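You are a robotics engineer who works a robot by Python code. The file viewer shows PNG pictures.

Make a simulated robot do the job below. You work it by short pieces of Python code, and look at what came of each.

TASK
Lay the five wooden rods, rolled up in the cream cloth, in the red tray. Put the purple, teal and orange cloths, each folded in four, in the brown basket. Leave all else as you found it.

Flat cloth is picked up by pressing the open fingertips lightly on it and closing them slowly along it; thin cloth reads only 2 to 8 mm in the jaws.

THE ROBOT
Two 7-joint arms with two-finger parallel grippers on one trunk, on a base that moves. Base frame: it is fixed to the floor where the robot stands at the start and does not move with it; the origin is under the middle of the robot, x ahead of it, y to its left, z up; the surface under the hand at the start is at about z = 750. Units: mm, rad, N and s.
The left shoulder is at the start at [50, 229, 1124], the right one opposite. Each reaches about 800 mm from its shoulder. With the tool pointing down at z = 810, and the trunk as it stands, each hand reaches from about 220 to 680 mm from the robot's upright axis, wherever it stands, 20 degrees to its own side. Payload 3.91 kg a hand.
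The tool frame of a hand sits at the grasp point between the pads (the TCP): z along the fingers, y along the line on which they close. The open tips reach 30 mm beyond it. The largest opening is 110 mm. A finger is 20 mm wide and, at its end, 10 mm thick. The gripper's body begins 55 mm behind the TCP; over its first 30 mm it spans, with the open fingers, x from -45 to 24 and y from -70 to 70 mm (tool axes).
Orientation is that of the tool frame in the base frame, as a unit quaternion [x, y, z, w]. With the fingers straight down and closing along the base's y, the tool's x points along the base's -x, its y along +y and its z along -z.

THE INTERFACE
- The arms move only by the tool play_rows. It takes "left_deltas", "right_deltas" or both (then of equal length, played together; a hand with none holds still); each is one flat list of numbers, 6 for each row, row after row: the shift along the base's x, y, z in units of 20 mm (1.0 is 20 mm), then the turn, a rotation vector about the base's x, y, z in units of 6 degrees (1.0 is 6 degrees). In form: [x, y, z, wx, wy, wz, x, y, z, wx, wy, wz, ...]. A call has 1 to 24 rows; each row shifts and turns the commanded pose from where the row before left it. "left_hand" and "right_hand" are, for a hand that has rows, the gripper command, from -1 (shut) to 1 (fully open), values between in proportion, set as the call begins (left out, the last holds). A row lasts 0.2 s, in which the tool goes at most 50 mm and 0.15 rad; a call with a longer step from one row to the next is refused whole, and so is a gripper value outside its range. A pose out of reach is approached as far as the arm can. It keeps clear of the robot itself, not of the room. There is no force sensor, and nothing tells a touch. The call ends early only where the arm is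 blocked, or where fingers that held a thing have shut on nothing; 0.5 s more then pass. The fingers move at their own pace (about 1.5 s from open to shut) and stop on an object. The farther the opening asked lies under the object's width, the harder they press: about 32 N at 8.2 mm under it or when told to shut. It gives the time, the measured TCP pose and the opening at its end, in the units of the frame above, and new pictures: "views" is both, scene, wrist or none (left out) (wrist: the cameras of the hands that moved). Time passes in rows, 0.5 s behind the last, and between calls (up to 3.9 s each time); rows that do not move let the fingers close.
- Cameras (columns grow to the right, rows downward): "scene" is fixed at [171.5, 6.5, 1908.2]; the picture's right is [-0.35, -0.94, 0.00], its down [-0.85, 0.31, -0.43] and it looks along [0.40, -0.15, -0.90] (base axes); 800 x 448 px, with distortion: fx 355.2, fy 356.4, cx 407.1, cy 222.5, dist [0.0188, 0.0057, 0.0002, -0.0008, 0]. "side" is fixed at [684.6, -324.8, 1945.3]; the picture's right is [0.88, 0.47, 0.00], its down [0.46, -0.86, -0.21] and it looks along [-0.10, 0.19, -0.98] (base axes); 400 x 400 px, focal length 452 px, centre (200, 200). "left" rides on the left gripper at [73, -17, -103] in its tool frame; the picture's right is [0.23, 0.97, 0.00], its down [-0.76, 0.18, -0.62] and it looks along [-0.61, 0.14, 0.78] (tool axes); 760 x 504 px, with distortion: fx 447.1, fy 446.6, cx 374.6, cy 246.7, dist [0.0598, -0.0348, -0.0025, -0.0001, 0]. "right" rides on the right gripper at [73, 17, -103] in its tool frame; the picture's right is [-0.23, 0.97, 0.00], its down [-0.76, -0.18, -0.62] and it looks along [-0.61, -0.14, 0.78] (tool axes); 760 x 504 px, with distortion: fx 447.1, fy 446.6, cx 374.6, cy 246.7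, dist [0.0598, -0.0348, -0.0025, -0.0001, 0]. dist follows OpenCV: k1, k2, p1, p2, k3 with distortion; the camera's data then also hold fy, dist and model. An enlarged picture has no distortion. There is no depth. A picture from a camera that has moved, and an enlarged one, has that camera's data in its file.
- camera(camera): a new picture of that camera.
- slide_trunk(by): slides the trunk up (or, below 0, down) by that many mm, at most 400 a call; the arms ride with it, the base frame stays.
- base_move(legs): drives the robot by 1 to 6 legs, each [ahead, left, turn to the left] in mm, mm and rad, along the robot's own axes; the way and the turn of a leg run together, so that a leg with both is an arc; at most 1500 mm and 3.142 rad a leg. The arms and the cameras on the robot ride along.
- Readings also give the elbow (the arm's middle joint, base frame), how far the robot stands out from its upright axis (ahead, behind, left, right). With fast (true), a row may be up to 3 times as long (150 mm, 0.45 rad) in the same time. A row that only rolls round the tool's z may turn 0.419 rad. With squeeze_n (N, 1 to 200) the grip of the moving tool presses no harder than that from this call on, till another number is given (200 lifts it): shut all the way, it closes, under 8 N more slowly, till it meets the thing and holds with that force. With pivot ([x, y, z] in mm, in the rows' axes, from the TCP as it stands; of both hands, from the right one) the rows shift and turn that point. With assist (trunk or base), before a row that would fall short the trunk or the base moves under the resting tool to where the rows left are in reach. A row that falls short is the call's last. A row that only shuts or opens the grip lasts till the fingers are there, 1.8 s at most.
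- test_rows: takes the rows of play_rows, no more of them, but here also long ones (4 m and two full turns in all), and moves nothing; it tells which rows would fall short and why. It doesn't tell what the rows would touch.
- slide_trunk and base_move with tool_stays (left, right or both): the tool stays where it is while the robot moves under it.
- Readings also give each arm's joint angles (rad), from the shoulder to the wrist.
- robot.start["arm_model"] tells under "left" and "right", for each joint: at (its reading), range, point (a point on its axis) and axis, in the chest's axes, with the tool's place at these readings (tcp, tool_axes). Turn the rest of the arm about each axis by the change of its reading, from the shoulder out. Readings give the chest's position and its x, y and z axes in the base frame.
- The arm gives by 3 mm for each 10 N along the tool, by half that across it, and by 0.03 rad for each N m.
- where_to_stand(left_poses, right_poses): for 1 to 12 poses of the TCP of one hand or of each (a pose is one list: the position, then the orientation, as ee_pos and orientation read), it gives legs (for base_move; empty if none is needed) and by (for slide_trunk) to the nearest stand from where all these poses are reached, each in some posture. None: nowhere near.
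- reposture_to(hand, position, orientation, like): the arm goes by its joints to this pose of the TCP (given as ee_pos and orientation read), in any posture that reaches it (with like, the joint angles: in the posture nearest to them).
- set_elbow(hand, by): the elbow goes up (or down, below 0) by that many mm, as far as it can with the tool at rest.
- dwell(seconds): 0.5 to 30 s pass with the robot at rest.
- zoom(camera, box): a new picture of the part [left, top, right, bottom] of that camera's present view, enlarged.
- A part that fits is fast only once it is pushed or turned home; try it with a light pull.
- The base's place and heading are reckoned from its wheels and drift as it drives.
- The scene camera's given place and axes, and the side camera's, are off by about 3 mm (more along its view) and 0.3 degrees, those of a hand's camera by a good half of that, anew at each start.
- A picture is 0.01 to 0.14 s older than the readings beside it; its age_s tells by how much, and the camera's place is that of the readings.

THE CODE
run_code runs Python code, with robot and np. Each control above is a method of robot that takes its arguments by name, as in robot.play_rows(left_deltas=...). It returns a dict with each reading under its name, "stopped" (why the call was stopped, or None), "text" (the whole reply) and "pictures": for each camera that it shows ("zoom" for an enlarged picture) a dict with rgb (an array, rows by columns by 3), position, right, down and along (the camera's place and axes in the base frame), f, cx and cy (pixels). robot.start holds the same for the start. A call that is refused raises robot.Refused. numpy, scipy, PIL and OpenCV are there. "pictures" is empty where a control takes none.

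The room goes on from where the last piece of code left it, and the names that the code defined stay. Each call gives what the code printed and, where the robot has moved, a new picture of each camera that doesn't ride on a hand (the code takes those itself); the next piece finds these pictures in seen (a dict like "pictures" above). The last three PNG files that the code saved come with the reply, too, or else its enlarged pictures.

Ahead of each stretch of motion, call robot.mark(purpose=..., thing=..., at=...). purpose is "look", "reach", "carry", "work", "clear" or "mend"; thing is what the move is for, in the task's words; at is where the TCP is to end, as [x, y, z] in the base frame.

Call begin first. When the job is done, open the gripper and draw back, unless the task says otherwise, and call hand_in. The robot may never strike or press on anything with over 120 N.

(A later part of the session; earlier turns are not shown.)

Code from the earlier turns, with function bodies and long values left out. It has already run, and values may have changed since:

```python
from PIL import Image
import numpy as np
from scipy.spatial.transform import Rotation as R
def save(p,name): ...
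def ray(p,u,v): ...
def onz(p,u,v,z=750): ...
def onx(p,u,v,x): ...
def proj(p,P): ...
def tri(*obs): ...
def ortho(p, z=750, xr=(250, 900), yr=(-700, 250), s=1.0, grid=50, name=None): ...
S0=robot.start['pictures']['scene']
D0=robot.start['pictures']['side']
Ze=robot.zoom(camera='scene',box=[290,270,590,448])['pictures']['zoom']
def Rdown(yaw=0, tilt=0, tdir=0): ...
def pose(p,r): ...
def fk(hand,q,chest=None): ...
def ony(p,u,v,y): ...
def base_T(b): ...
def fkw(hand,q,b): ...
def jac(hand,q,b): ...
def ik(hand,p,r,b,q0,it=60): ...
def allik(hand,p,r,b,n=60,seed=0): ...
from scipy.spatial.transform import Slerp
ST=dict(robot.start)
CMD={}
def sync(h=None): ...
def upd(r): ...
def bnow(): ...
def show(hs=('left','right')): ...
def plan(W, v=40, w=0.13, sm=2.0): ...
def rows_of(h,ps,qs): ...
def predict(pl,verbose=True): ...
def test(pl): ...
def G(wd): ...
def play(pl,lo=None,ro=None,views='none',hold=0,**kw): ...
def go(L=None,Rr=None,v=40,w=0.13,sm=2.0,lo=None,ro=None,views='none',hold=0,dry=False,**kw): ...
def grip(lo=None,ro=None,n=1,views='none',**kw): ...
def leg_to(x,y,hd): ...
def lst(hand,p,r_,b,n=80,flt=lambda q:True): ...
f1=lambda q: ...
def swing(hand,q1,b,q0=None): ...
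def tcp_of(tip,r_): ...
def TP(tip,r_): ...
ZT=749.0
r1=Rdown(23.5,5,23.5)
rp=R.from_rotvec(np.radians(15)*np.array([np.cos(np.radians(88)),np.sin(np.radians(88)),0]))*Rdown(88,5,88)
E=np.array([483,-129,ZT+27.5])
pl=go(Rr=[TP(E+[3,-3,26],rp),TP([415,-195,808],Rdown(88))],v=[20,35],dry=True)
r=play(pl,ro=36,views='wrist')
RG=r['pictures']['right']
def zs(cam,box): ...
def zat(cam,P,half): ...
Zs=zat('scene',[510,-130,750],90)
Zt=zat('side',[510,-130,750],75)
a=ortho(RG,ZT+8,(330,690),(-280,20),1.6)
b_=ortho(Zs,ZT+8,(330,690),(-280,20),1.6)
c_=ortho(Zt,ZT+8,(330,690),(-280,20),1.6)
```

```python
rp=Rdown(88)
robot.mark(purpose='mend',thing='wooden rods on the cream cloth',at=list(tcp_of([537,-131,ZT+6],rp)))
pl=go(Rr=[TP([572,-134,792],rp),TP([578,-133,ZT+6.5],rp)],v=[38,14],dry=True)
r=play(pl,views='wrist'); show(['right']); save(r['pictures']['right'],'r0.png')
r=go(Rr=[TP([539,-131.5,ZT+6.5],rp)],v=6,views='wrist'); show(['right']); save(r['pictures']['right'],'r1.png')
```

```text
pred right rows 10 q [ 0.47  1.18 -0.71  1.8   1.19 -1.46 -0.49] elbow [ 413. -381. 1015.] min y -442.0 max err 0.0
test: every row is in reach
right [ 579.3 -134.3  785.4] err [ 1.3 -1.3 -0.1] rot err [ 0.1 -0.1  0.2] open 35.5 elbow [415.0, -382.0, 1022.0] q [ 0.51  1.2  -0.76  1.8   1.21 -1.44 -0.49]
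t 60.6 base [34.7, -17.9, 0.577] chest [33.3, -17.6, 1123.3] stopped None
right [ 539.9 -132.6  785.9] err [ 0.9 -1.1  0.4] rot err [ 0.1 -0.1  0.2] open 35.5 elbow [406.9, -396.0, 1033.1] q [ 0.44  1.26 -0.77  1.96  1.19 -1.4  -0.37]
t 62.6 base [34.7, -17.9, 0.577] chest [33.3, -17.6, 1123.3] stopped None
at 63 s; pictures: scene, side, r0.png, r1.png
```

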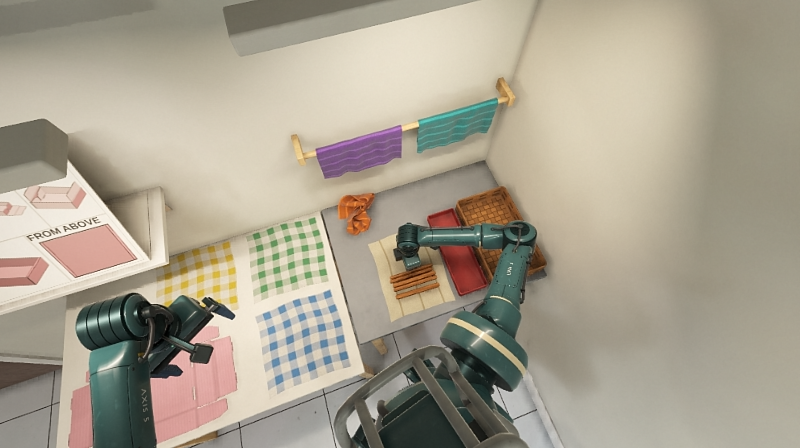

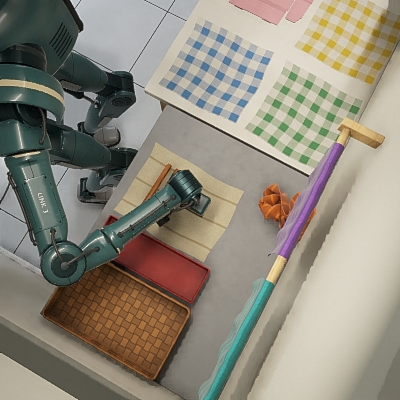

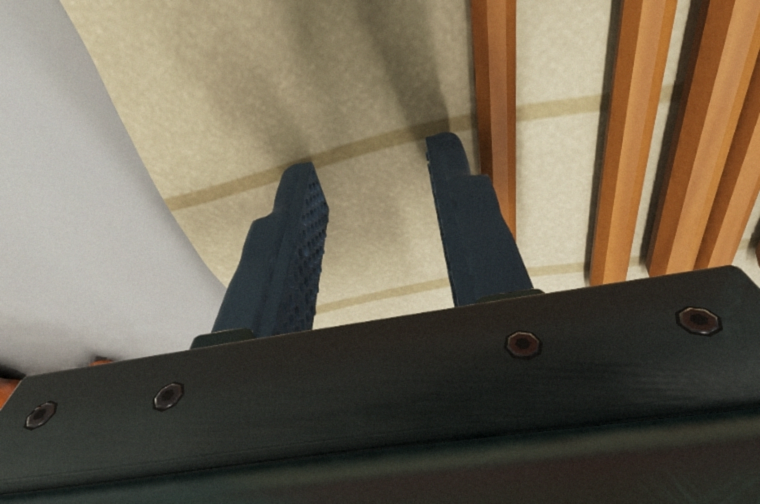

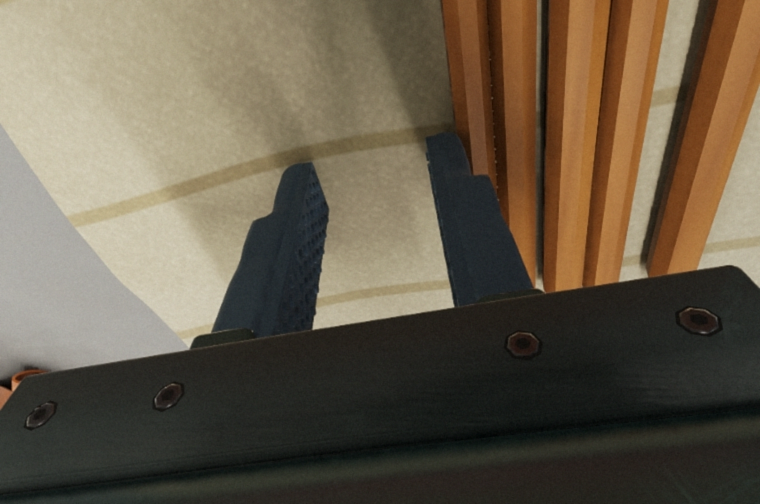

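```python
bB=[75,-82,0,1123.5]; bA=bnow()
# right arm: lift to hover, then tool stays during the base move
q=np.array(ST['right_joint angles'])
hov=TP([500,-185,800],Rdown(88))
pl=plan({'right':[TP([541,-135,790],rp),hov]},[20,35])
for a,r_ in zip(*pl['right']): q,e,pts=ik('right',a,r_,bA,q)
print(q,pts[3])
path=[np.array(bA)+(np.array([35,-82,0,1123.5])-np.array(bA))*s for s in np.linspace(0,1,15)]+[np.array([35+40*s,-82,0,1123.5]) for s in np.linspace(0,1,5)]
for b in path:
    q,e,pts=ik('right',hov[0],hov[1],b,q)
print('at B',q,pts[3],e)
qB=q.copy()
for tip,rr in [([400,-202,790],Rdown(88)),([400,-202,750],Rdown(88)),([430,-202,810],Rdown(88)),([500,-202,780],Rdown(88,20,180)),([625,-205,750],Rdown(88)),([520,-205,860],Rdown(88)),([400,-202,770],Rdown(88,30,0))]:
    p0,R0_,_,_=fkw('right',q,bB); sl=Slerp([0,1],R.concatenate([R.from_matrix(R0_),rr]))
    for s in np.linspace(0,1,10): q,e,pts=ik('right',p0+(tcp_of(tip,rr)-p0)*s,sl(s),bB,q)
    print(tip,q,pts[3].round(0),round(e,3))
for b,name in ((bB,'B'),):
  for tgt,rt in [([440,0,880],Rdown(-90,30,0)),([470,30,900],Rdown(-70,35,-20)),([480,60,890],Rdown(-80,30,-20))]:
    print(name,tgt); last=None
    for q,el,m in sorted(allik('left',tgt,rt,b,n=100),key=lambda s:s[1][2]):
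        if q[1]<1.5 and q[5]<0 and -.3<q[4]<1.9 and (last is None or np.abs(q-last).max()>.25):
            last=q; T_,E_,dev=swing('left',q,b)
            print(q,el.round(0),round(m,2),'tcp max',T_.max(0).round(0),'min',T_.min(0).round(0),'mid',T_[10].round(0),'dev',round(dev))
```

```text
[ 0.34  1.62 -0.75  2.18  1.37 -1.21 -0.35] [ 378.35 -436.76 1130.57]
at B [ 0.86  0.46 -1.01  1.81  0.98 -1.86 -0.46] [ 347.47 -432.76  944.16] 7.737999897012112e-07
[400, -202, 790] [ 0.68  0.6  -1.03  2.18  0.95 -1.9  -0.26] [ 300. -472.  924.] 0.0
[400, -202, 750] [ 0.63  0.61 -1.09  2.12  0.86 -1.8  -0.31] [ 287. -475.  915.] 0.0
[430, -202, 810] [ 0.76  0.57 -0.99  2.1   1.   -1.93 -0.31] [ 318. -464.  935.] 0.0
[500, -202, 780] [ 0.9   0.38 -0.99  1.45  1.19 -1.96 -0.63] [ 362. -410.  949.] 0.0
[625, -205, 750] [ 1.    0.3  -1.05  1.15  0.94 -1.62 -0.84] [ 384. -384.  968.] 0.0
[520, -205, 860] [ 0.97  0.48 -0.94  1.8   1.09 -1.96 -0.49] [ 365. -440.  974.] 0.0
[400, -202, 770] [ 0.56  0.71 -1.34  2.41  0.19 -1.72 -0.11] [ 260. -498.  916.] 0.0
B [440, 0, 880]
[ 0.64  0.43 -1.03  2.34  0.35 -2.   -0.37] [306. 259. 898.] 0.01 tcp max [ 573.   23. 1244.] min [ 440. -254.  880.] mid [ 556. -252. 1098.] dev 271
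[ 0.98  0.55 -1.34  2.34  0.59 -1.85 -0.05] [355. 292. 973.] 0.16 tcp max [ 582.   23. 1244.] min [ 440. -220.  880.] mid [ 574. -219. 1092.] dev 241
[ 1.6   0.51 -1.92  2.34  0.85 -1.48  0.36] [ 404.  283. 1126.] 0.18 tcp max [ 576.   23. 1244.] min [ 440. -185.  880.] mid [ 574. -185. 1087.] dev 209
[ 1.97  0.32 -2.26  2.34  0.94 -1.17  0.62] [ 405.  230. 1228.] 0.18 tcp max [ 564.   23. 1244.] min [ 440. -178.  880.] mid [ 553. -178. 1078.] dev 197
[ 2.2   0.09 -2.45  2.34  0.96 -0.9   0.84] [ 384.  164. 1294.] 0.11 tcp max [ 559.   23. 1244.] min [ 440. -179.  880.] mid [ 527. -177. 1063.] dev 192
B [470, 30, 900]
[ 0.16 -0.02 -0.33  2.38  0.04 -1.92 -0.86] [193. 135. 821.] 0.08 tcp max [ 573.   30. 1244.] min [ 447. -325.  900.] mid [ 463. -316. 1196.] dev 360
[ 0.06 -0.4  -0.17  2.38 -0.24 -1.88 -1.28] [162.  24. 841.] 0.01 tcp max [ 572.   30. 1278.] min [ 373. -365.  900.] mid [ 386. -352. 1242.] dev 424
[ 0.35  0.39 -0.57  2.38  0.36 -1.83 -0.38] [242. 254. 856.] 0.13 tcp max [ 580.   30. 1244.] min [ 470. -267.  900.] mid [ 528. -260. 1156.] dev 292
[ 0.55  0.61 -0.79  2.38  0.52 -1.71 -0.12] [275. 312. 907.] 0.13 tcp max [ 586.   30. 1244.] min [ 470. -229.  900.] mid [ 554. -223. 1137.] dev 254
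[ 0.8   0.75 -1.05  2.38  0.62 -1.57  0.09] [303. 346. 965.] 0.13 tcp max [ 588.   30. 1244.] min [ 470. -198.  900.] mid [ 569. -193. 1125.] dev 225
[ 1.84  0.73 -2.14  2.38  0.75 -1.07  0.71] [ 361.  342. 1178.] 0.13 tcp max [ 577.   30. 1244.] min [ 470. -125.  900.] mid [ 574. -125. 1096.] dev 160
[ 2.22  0.42 -2.55  2.38  0.65 -0.77  1.15] [ 365.  262. 1284.] 0.01 tcp max [ 565.   30. 1244.] min [ 470. -111.  900.] mid [ 553. -111. 1068.] dev 143
B [480, 60, 890]
[ 0.2  -0.01 -0.21  2.32  0.1  -1.99 -1.11] [205. 139. 823.] 0.01 tcp max [ 602.   60. 1244.] min [ 463. -321.  890.] mid [ 489. -304. 1226.] dev 359
[ 0.15 -0.4  -0.03  2.32 -0.23 -1.97 -1.55] [187.  26. 844.] 0.0 tcp max [ 602.   60. 1312.] min [ 389. -363.  890.] mid [ 410. -341. 1283.] dev 421
[ 0.42  0.53 -0.56  2.32  0.55 -1.79 -0.51] [252. 295. 881.] 0.19 tcp max [ 611.   60. 1244.] min [ 480. -241.  890.] mid [ 566. -227. 1166.] dev 271
[ 0.75  0.81 -0.95  2.32  0.74 -1.56 -0.19] [287. 361. 967.] 0.19 tcp max [ 615.   60. 1244.] min [ 480. -187.  890.] mid [ 589. -176. 1142.] dev 220
[ 1.89  0.81 -2.2   2.32  0.89 -0.97  0.37] [ 343.  360. 1184.] 0.19 tcp max [ 596.   60. 1244.] min [ 480. -104.  890.] mid [ 588. -103. 1109.] dev 150
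[ 2.2   0.55 -2.57  2.32  0.81 -0.7   0.69] [ 353.  300. 1269.] 0.0 tcp max [ 571.   60. 1244.] min [480. -93. 890.] mid [ 569.  -93. 1084.] dev 139
at 63 s; pictures: none, as the robot has not moved
```

```python
robot.mark(purpose='reach',thing='near edge of the cream cloth',at=[400,-202,781])
go(Rr=[TP([542,-135,786],rp),TP([495,-192,800],rp)],v=[20,35])
Rb,tb=base_T(bnow()); hd=np.degrees(bnow()[2])
tgt=Rb@np.array([405,142,0])+[tb[0],tb[1],890]; rt=Rdown(-80+hd,30,-20+hd)
q1,e,pts=ik('left',tgt,rt,bnow(),[1.0,0.86,-1.2,2.32,0.8,-1.45,-0.05]); T_,E_,dev=swing('left',q1,bnow()); print(q1,e,T_.max(0),T_.min(0),dev)
robot.mark(purpose='reach',thing='near edge of the cream cloth',at=[404,-46,781])
r=upd(robot.reposture_to(hand='left',position=[float(a) for a in tgt],orientation=[float(a) for a in rt.as_quat()],like=[float(a) for a in q1]))
CMD['left']=(tgt,rt); show()
```

```text
[ 0.98  0.89 -1.21  2.32  0.8  -1.43 -0.07] 1.713242001812221e-06 [ 511.27  331.51 1243.9 ] [296.87 184.28 890.  ] 200.2648349033789
Traceback (most recent call last):
  File "code35", line 8, in <module>
    r=upd(robot.reposture_to(hand='left',position=[float(a) for a in tgt],orientation=[float(a) for a in rt.as_quat()],like=[float(a) for a in q1]))
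          ~~~~~~~~~~~~~~~~~~^^^^^^^^^^^^^^^^^^^^^^^^^^^^^^^^^^^^^^^^^^^^^^^^^^^^^^^^^^^^^^^^^^^^^^^^^^^^^^^^^^^^^^^^^^^^^^^^^^^^^^^^^^^^^^^^^^^^^^^
Refused: it found no way there; nothing moved
at 64 s; pictures: scene, side
```

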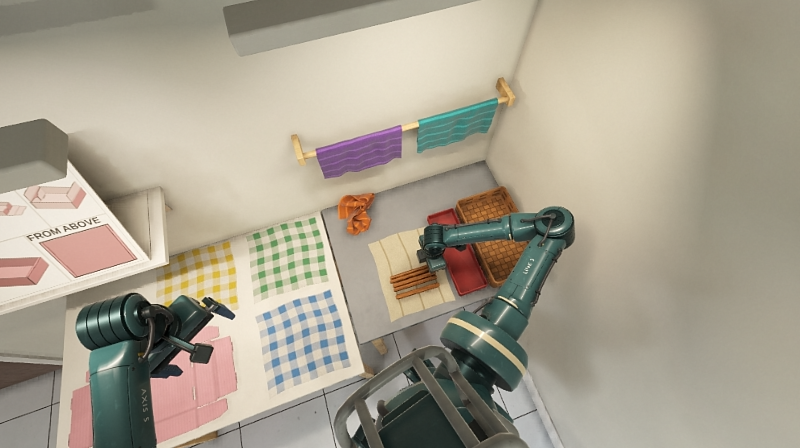

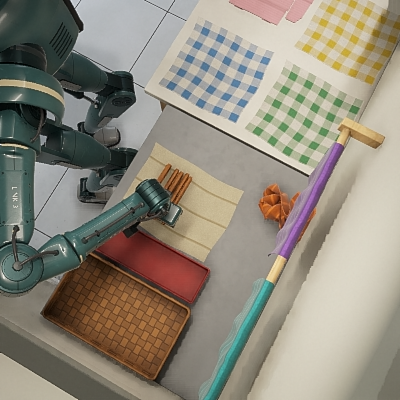

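```python
q1,e,pts=ik('left',tgt,rt,bnow(),[1.3,0.9,-1.55,2.32,0.85,-1.27,0.1]); T_,E_,dev=swing('left',q1,bnow()); print(q1,e,T_.max(0),T_.min(0),dev)
r=upd(robot.reposture_to(hand='left',position=[float(a) for a in tgt],orientation=[float(a) for a in rt.as_quat()],like=[float(a) for a in q1]))
CMD['left']=(tgt,rt); show()
```

```text
[ 1.31  0.93 -1.56  2.32  0.85 -1.28  0.08] 2.1450440305003102e-06 [ 501.03  331.51 1243.9 ] [296.87 208.94 890.  ] 179.2729469164384
left [296.3 320.9 889.9] err [-0.6 -0.3 -0.1] rot err [-0.1  0.1  0.1] open 110.0 elbow [-15.1, 505.8, 1067.1] q [ 1.28  0.93 -1.54  2.32  0.85 -1.29  0.07]
right [ 495.9 -193.1  830.4] err [ 0.9 -1.1  0.4] rot err [ 0.1 -0.1  0.2] open 35.5 elbow [374.0, -439.0, 1144.1] q [ 0.33  1.67 -0.77  2.19  1.38 -1.16 -0.36]
t 68.7 base [34.7, -17.9, 0.577] chest [33.3, -17.6, 1123.4] stopped None
at 69 s; pictures: scene, side
```

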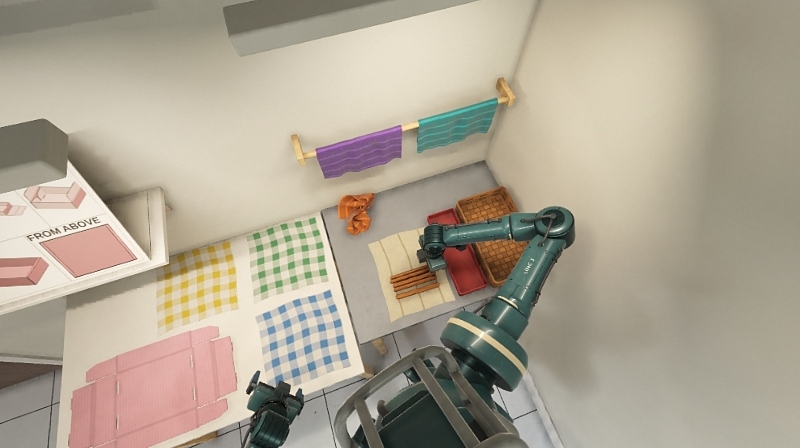

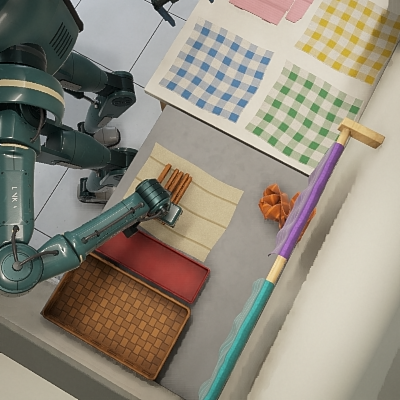

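```python
l1=leg_to(35,-82,0.0); print(l1)
r=upd(robot.base_move(legs=[l1,[42,0,0]],tool_stays='right')); sync(); show(); print(ST['stands out'])
```

```text
[-18.059469803719562, -62.42498121504774, -0.5725812303939927]
left [478.8  62.5 890.5] err [0. 0. 0.] rot err [0. 0. 0.] open 110.0 elbow [314.1, 385.0, 1068.0] q [ 1.28  0.93 -1.54  2.32  0.85 -1.29  0.07]
right [ 495.1 -192.8  830.1] err [0. 0. 0.] rot err [0. 0. 0.] open 35.5 elbow [344.9, -442.0, 945.9] q [ 0.85  0.5  -1.01  1.84  0.99 -1.86 -0.46]
t 75.0 base [78.6, -84.3, 0.007] chest [74.4, -82.8, 1123.4] stopped None
[480.0, 300.0, 520.0, 430.0]
at 75 s; pictures: scene, side
```

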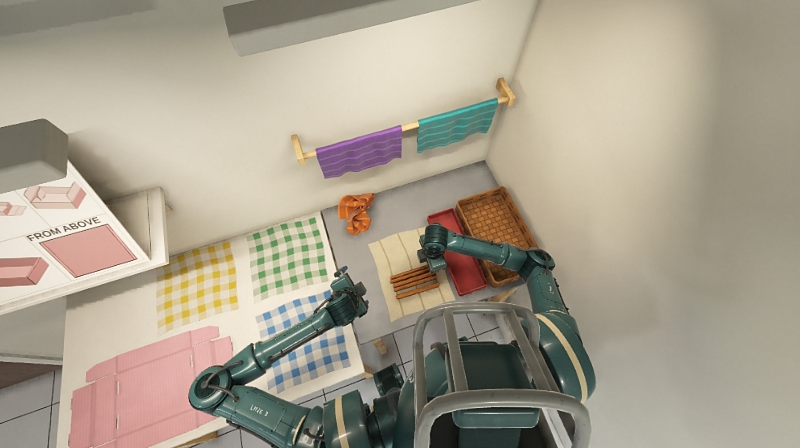

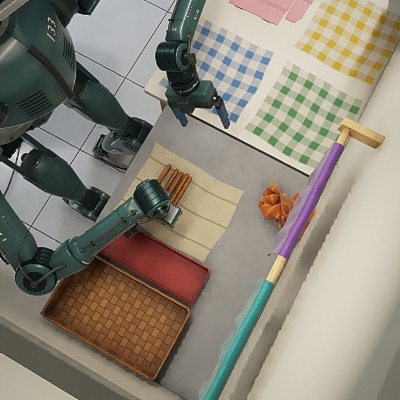

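```python
rL=Rdown(-92); rR=Rdown(88)
pl=go(L=[TP([420,-35,805],rL),TP([404,-46,778],rL)],Rr=[TP([420,-200,795],rR),TP([399,-202,778],rR)],v=[30,18],dry=True)
r=play(pl,lo=32,ro=32,views='wrist'); show(); print(ST['stands out'])
PL=r['pictures']['left']; PR=r['pictures']['right']
save(PL,'l1.png'); save(PR,'r1.png')
a=ortho(PL,ZT+2,(330,560),(-150,30),2.5); b_=ortho(PR,ZT+2,(330,560),(-280,-100),2.5)
Image.fromarray(np.hstack([a,b_])).save('o1.png')
```

```text
pred left rows 9 q [ 1.23  0.41 -1.65  2.    1.2  -1.51  0.  ] elbow [ 397.  253. 1024.] min y 253.0 max err 0.0
pred right rows 9 q [ 0.67  0.62 -1.06  2.17  0.92 -1.86 -0.26] elbow [ 298. -475.  923.] min y -475.0 max err 0.0
test: every row is in reach
left [403.4 -45.9 806.9] err [-0.6  0.1 -1.1] rot err [ 0.2 -0.1 -0.1] open 32.5 elbow [397.0, 252.9, 1022.1] q [ 1.22  0.41 -1.65  2.    1.19 -1.52  0.  ]
right [ 398.9 -202.3  807.4] err [-0.1 -0.3 -0.6] rot err [0.  0.  0.2] open 31.6 elbow [313.2, -486.0, 947.0] q [ 0.78  0.66 -1.18  2.17  0.99 -1.78 -0.21]
t 77.2 base [78.7, -84.3, 0.007] chest [74.9, -82.8, 1123.7] stopped None
[390.0, 300.0, 390.0, 470.0]
at 77 s; pictures: scene, side, l1.png, r1.png, o1.png
```

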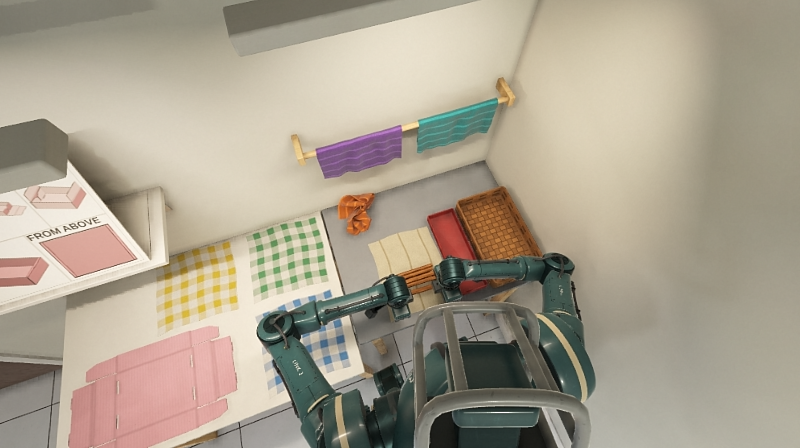

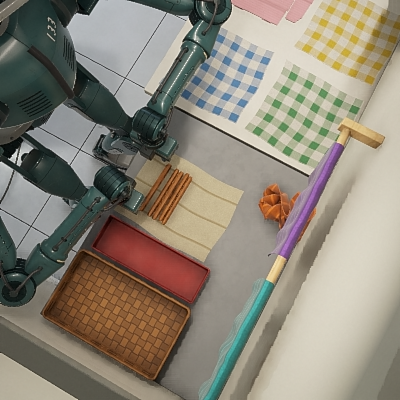

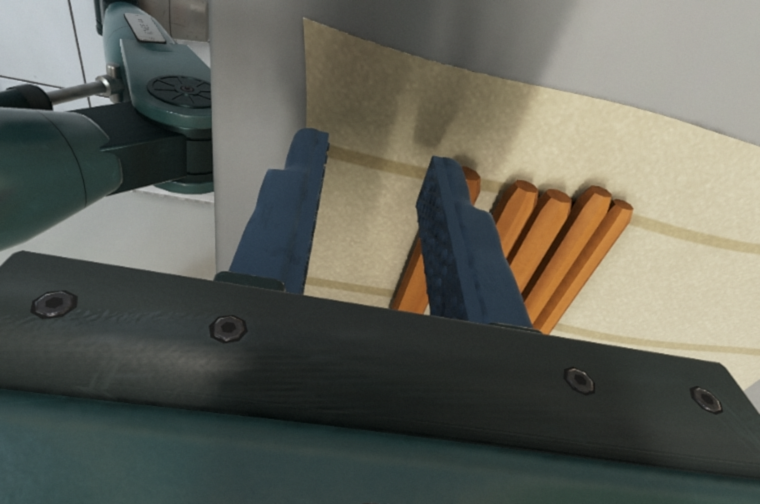

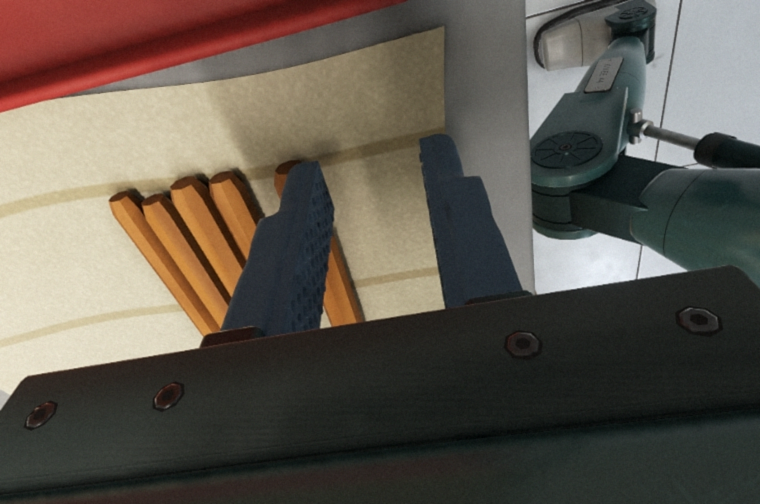

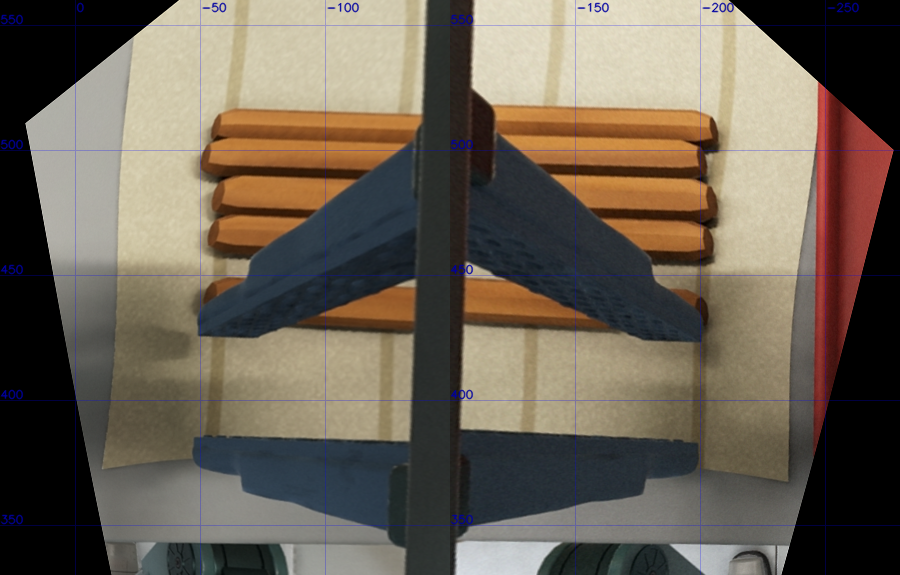

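```python
r=go(L=[TP([397,-46,764],rL),TP([397,-46,ZT+1],rL)],Rr=[TP([393,-202,764],rR),TP([393,-202,ZT+1],rR)],v=[14,6],sm=1.5,views='wrist'); show(); print(ST['stands out'])
save(r['pictures']['left'],'l1.png'); save(r['pictures']['right'],'r1.png')
```

```text
left [396.9 -46.3 780.4] err [-0.1 -0.3  0.4] rot err [ 0.1  0.1 -0.3] open 31.6 elbow [391.9, 252.0, 1008.0] q [ 1.17  0.4  -1.69  1.98  1.12 -1.48  0.  ]
right [ 393.  -202.3  779.8] err [ 0.  -0.3 -0.2] rot err [0.  0.  0.2] open 31.6 elbow [303.1, -487.9, 938.9] q [ 0.73  0.67 -1.22  2.15  0.92 -1.72 -0.22]
t 79.1 base [78.7, -84.3, 0.007] chest [74.8, -82.8, 1123.7] stopped None
[390.0, 300.0, 390.0, 470.0]
at 79 s; pictures: scene, side, l1.png, r1.png
```

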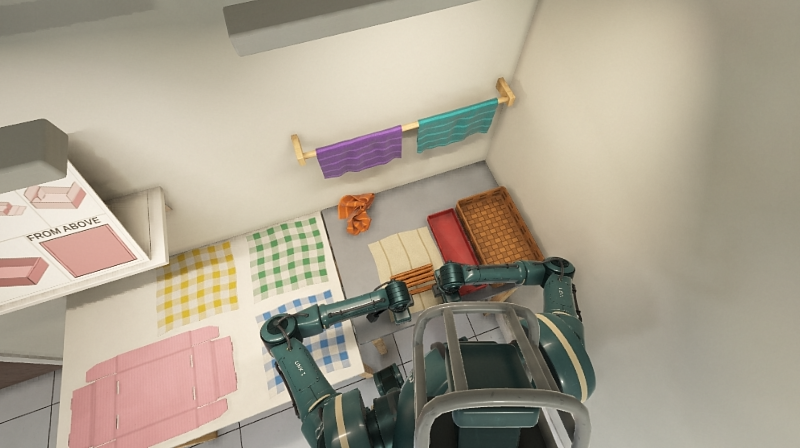

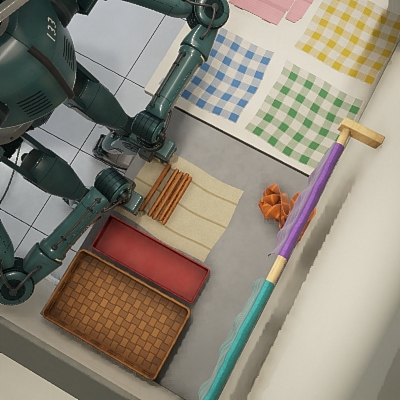

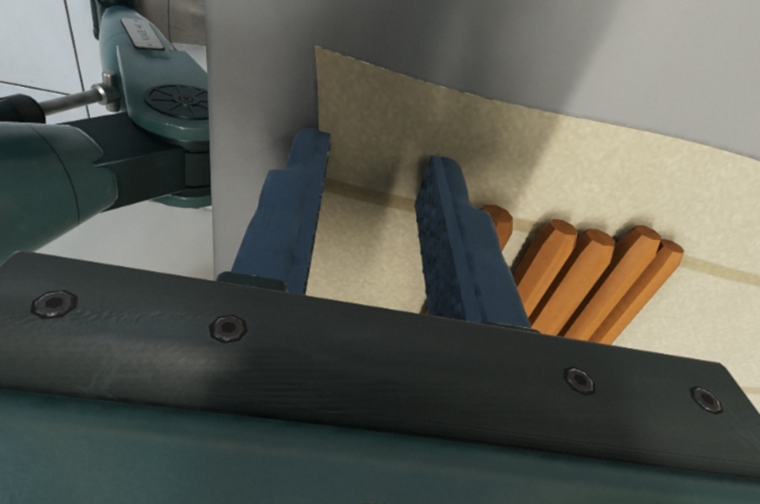

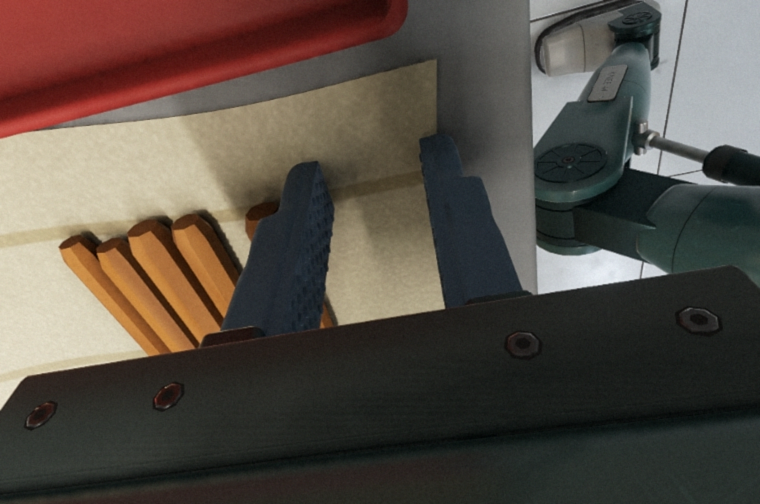

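```python
r=go(L=[TP([397,-46,ZT+0.2],rL)],Rr=[TP([393,-202,ZT-1],rR)],v=6,sm=0.5); show()
r=grip(lo=0,ro=0,views='wrist',squeeze_n=7); show()
save(r['pictures']['left'],'l1.png'); save(r['pictures']['right'],'r1.png')
```

```text
left [396.8 -46.2 780.4] err [-0.2 -0.2  1.2] rot err [ 0.1  0.1 -0.3] open 31.6 elbow [391.9, 252.0, 1008.0] q [ 1.17  0.4  -1.69  1.98  1.12 -1.48  0.  ]
right [ 393.1 -202.3  779.4] err [ 0.1 -0.3  1.4] rot err [0.  0.  0.2] open 31.6 elbow [303.1, -487.9, 938.9] q [ 0.73  0.67 -1.22  2.14  0.92 -1.71 -0.22]
t 79.5 base [78.7, -84.3, 0.007] chest [74.6, -82.8, 1123.7] stopped None
left [397.2 -45.8 780.4] err [0.2 0.2 1.2] rot err [-0.2  0.1  0.1] open 7.2 elbow [391.1, 253.1, 1007.9] q [ 1.17  0.41 -1.69  1.98  1.12 -1.47  0.  ]
right [ 393.5 -201.9  779.4] err [0.5 0.1 1.4] rot err [ 0.   0.2 -0.3] open 2.2 elbow [302.9, -487.0, 938.0] q [ 0.73  0.67 -1.22  2.14  0.92 -1.72 -0.22]
t 82.3 base [78.7, -84.3, 0.007] chest [74.7, -82.8, 1123.7] stopped None
at 82 s; pictures: scene, side, l1.png, r1.png
```

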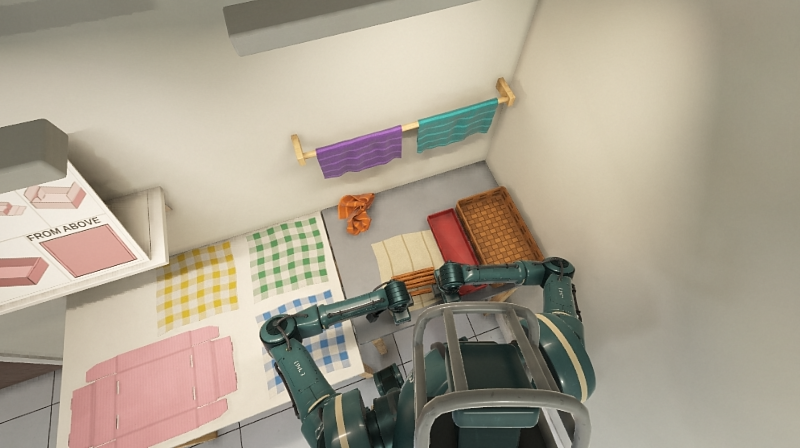

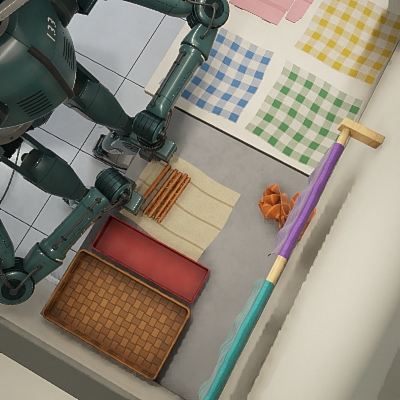

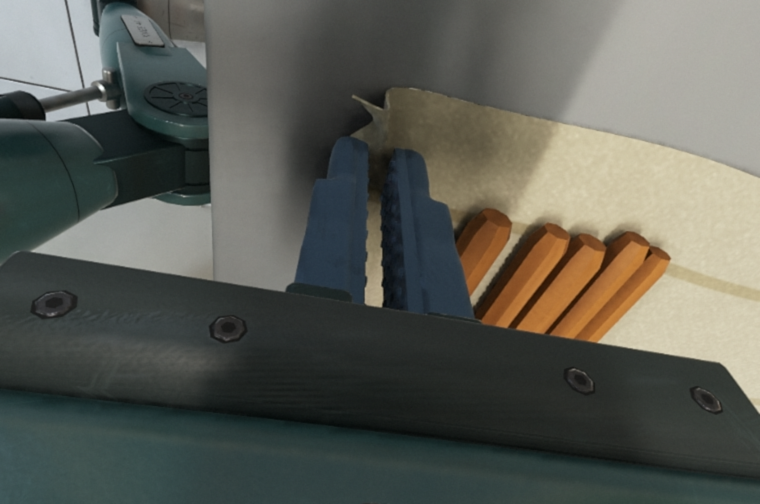

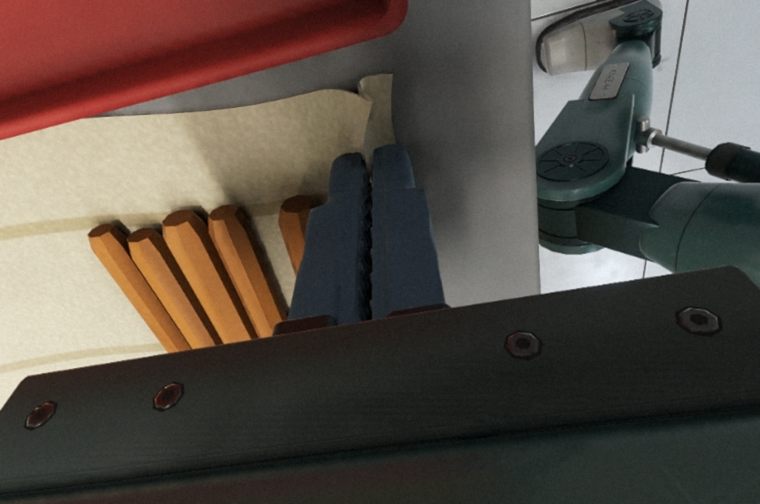

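```python
def both(x,z,tilt=0,yl=-46,yr=-202,dx=2.0,yaw=-2):
    td=(0 if tilt>=0 else 180)+yaw
    return TP([x+dx,yl,z],Rdown(-90+yaw,abs(tilt),td)),TP([x-dx,yr,z],Rdown(90+yaw,abs(tilt),td))
def two(ws):
    return dict(L=[w[0] for w in ws],Rr=[w[1] for w in ws])
robot.mark(purpose='work',thing='cream cloth, rolled over the rods',at=[495,-124,800])
ws=[both(396,ZT+6),both(402,ZT+26),both(418,ZT+47,-4),both(450,ZT+42,-10)]
pl=go(**two(ws),v=[3,10,10,10],sm=1.5,dry=True)
r=play(pl,lo=0,ro=0,squeeze_n=25,views='wrist'); show(); print(ST['stands out'])
save(r['pictures']['left'],'l1.png'); save(r['pictures']['right'],'r1.png')
```

```text
pred left rows 13 q [ 1.25  0.36 -1.56  1.71  1.43 -1.56 -0.27] elbow [ 405.  240. 1032.] min y 240.0 max err 0.0
pred right rows 13 q [ 0.88  0.57 -1.11  1.88  1.2  -1.84 -0.38] elbow [ 342. -463.  959.] min y -487.0 max err 0.0
test: every row is in reach
left [457.5 -46.3 820.4] err [ 0.3 -0.1 -0.1] rot err [-0.1  0.1  0.1] open 1.3 elbow [403.9, 240.1, 1030.0] q [ 1.25  0.36 -1.55  1.7   1.43 -1.56 -0.27]
right [ 453.4 -201.9  820.9] err [0.2 0.3 0.4] rot err [-0.  -0.1  0.1] open 1.9 elbow [347.0, -467.1, 970.0] q [ 0.93  0.59 -1.17  1.88  1.24 -1.79 -0.36]
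t 85.2 base [78.7, -84.3, 0.007] chest [75.4, -82.6, 1124.2] stopped None
[460.0, 300.0, 370.0, 450.0]
at 85 s; pictures: scene, side, l1.png, r1.png
```

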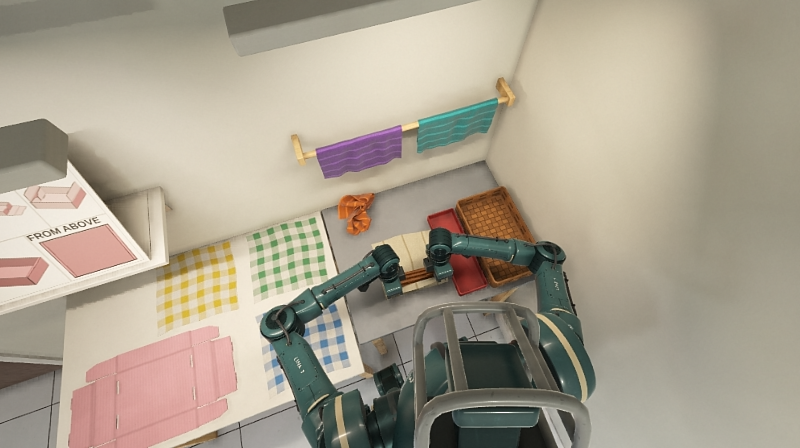

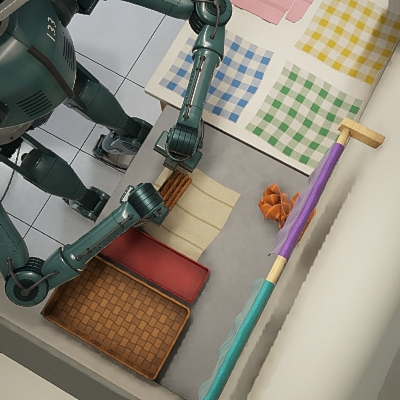

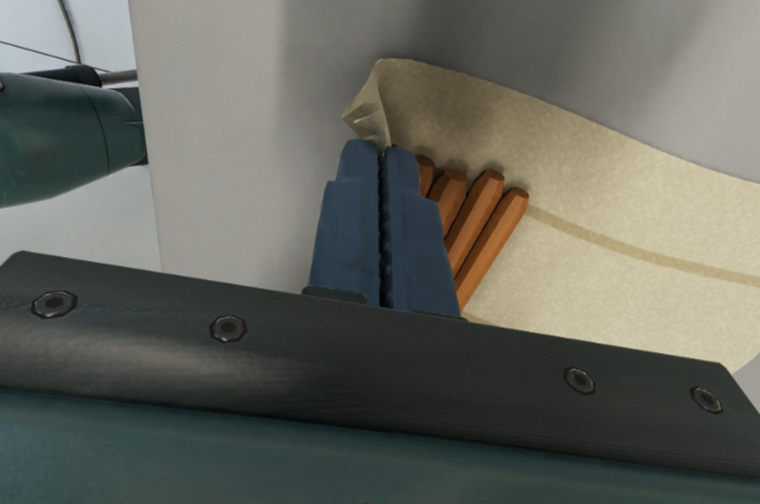

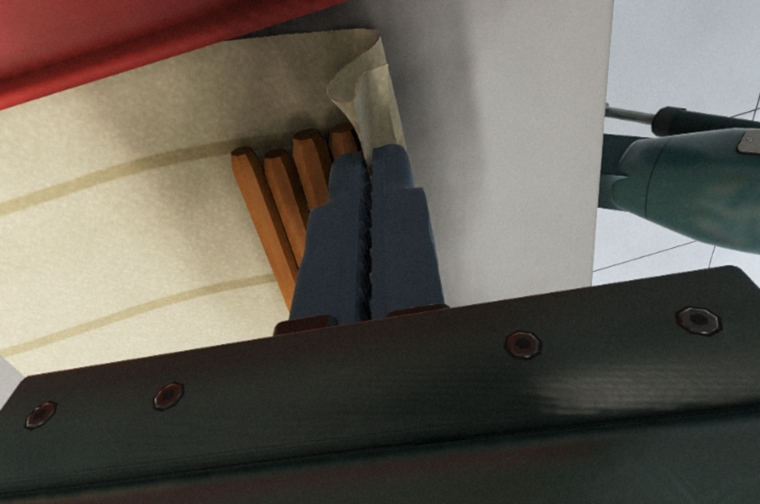

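```python
PL=r['pictures']['left']; PR=r['pictures']['right']
Zs=zat('scene',[500,-125,760],70); save(Zs,'z1.png')
a=ortho(PL,ZT+9,(380,660),(-130,20),2.2); b_=ortho(PR,ZT+9,(380,660),(-270,-120),2.2); c_=ortho(Zs,ZT+9,(380,660),(-270,20),2.2)
Image.fromarray(np.hstack([a,b_,c_])).save('o1.png')
```

```text
at 85 s; pictures: z1.png, o1.png
```

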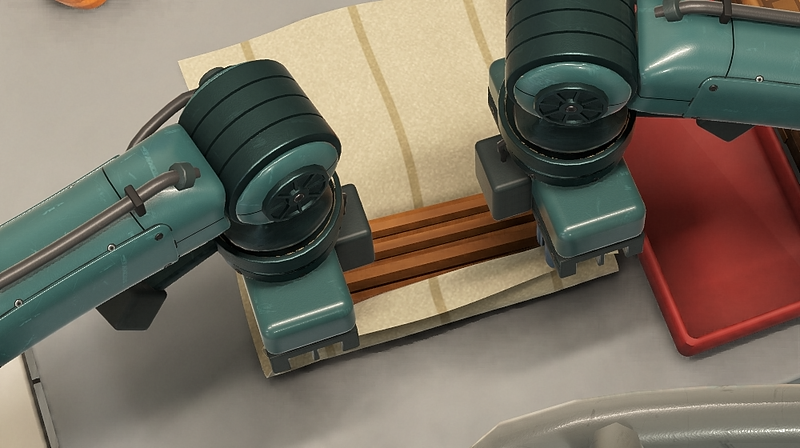

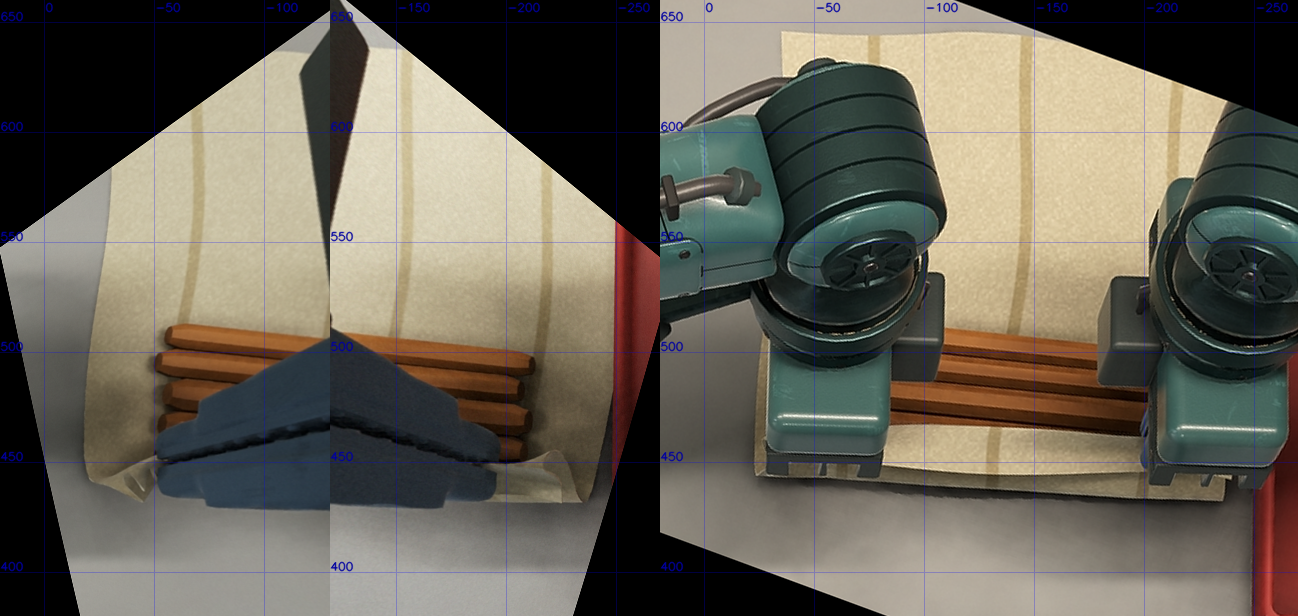

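```python
ws=[both(478,ZT+32,-17,yl=-48,yr=-204,dx=1),both(503,ZT+23,-24,yl=-49,yr=-205,dx=0)]
pl=go(**two(ws),v=[10,8],sm=1.5,dry=True)
r=play(pl,views='wrist'); show(); print(ST['stands out'])
save(r['pictures']['left'],'l1.png'); save(r['pictures']['right'],'r1.png')
Zs=zat('scene',[500,-125,760],70); save(Zs,'z1.png')
```

```text
pred left rows 9 q [ 1.23  0.18 -1.52  1.17  1.61 -1.67 -0.62] elbow [ 415.  185. 1022.] min y 185.0 max err 0.0
pred right rows 9 q [ 1.01  0.42 -1.17  1.36  1.37 -1.86 -0.65] elbow [ 378. -419.  976.] min y -466.0 max err 0.0
test: every row is in reach
left [515.1 -49.4 798.7] err [-0.1  0.  -0.7] rot err [0.  0.3 0.2] open 1.3 elbow [414.9, 185.1, 1024.0] q [ 1.24  0.18 -1.54  1.16  1.62 -1.66 -0.62]
right [ 515.5 -205.   798.9] err [ 0.3  0.4 -0.5] rot err [ 0.1  0.  -0.1] open 1.9 elbow [381.0, -420.9, 984.2] q [ 1.04  0.43 -1.23  1.35  1.41 -1.83 -0.64]
t 87.4 base [78.7, -84.3, 0.007] chest [75.3, -82.7, 1123.7] stopped None
[580.0, 300.0, 330.0, 410.0]
at 88 s; pictures: scene, side, l1.png, r1.png, z1.png
```

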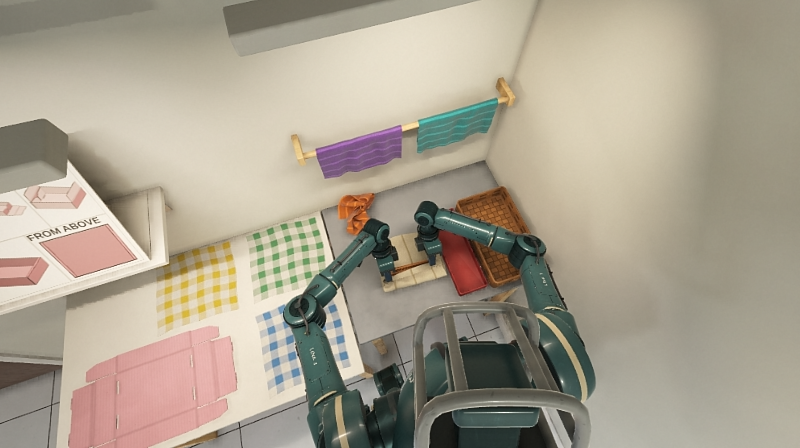

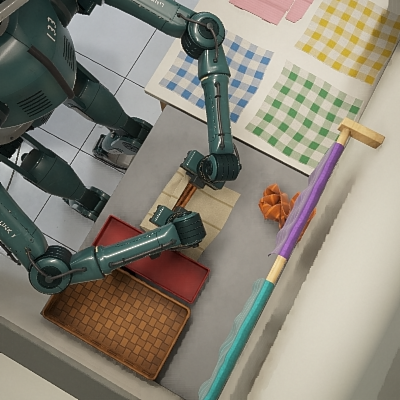

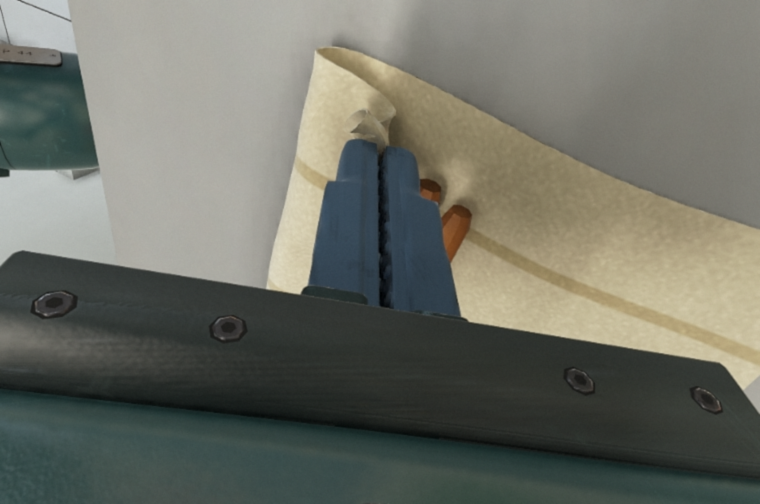

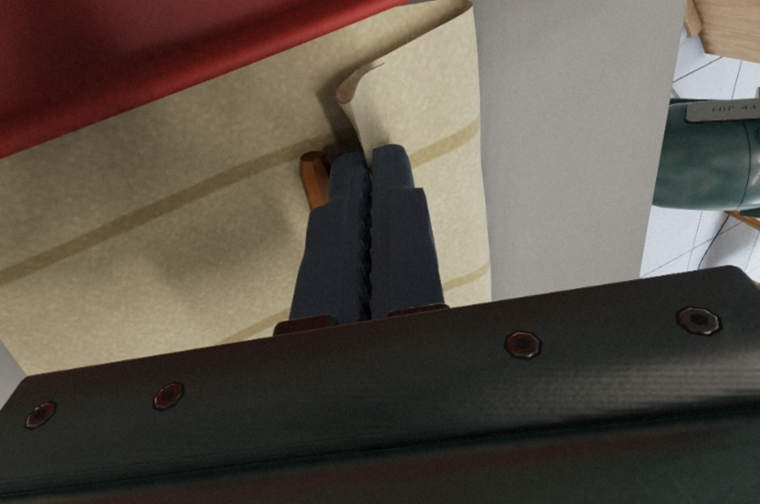

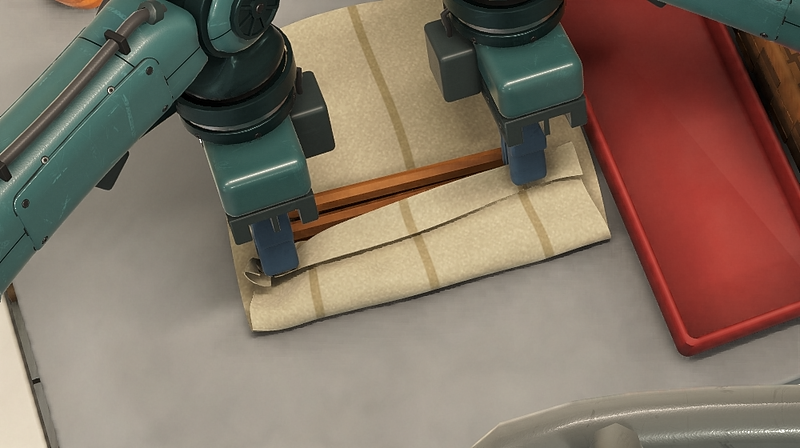

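```python
PL=r['pictures']['left']; PR=r['pictures']['right']
a=ortho(PL,ZT+9,(420,680),(-130,20),2.2); b_=ortho(PR,ZT+9,(420,680),(-270,-120),2.2); c_=ortho(Zs,ZT+12,(420,680),(-270,20),2.2)
Image.fromarray(np.hstack([a,b_,c_])).save('o1.png')
r=grip(lo=16,ro=16,views='wrist'); show()
save(r['pictures']['left'],'l1.png'); 
Zs=zat('scene',[500,-125,760],70); save(Zs,'z1.png')
```

```text
left [515.3 -48.6 798.6] err [ 0.1  0.8 -0.8] rot err [-0.   0.1 -0.1] open 16.3 elbow [414.9, 185.1, 1024.0] q [ 1.24  0.18 -1.54  1.16  1.62 -1.66 -0.62]
right [ 515.7 -205.5  798.9] err [ 0.5 -0.1 -0.5] rot err [-0.  -0.1 -0.1] open 15.9 elbow [381.1, -421.9, 984.0] q [ 1.04  0.43 -1.23  1.36  1.41 -1.83 -0.64]
t 88.5 base [78.7, -84.3, 0.007] chest [75.3, -82.6, 1123.7] stopped None
at 89 s; pictures: scene, side, o1.png, l1.png, z1.png
```

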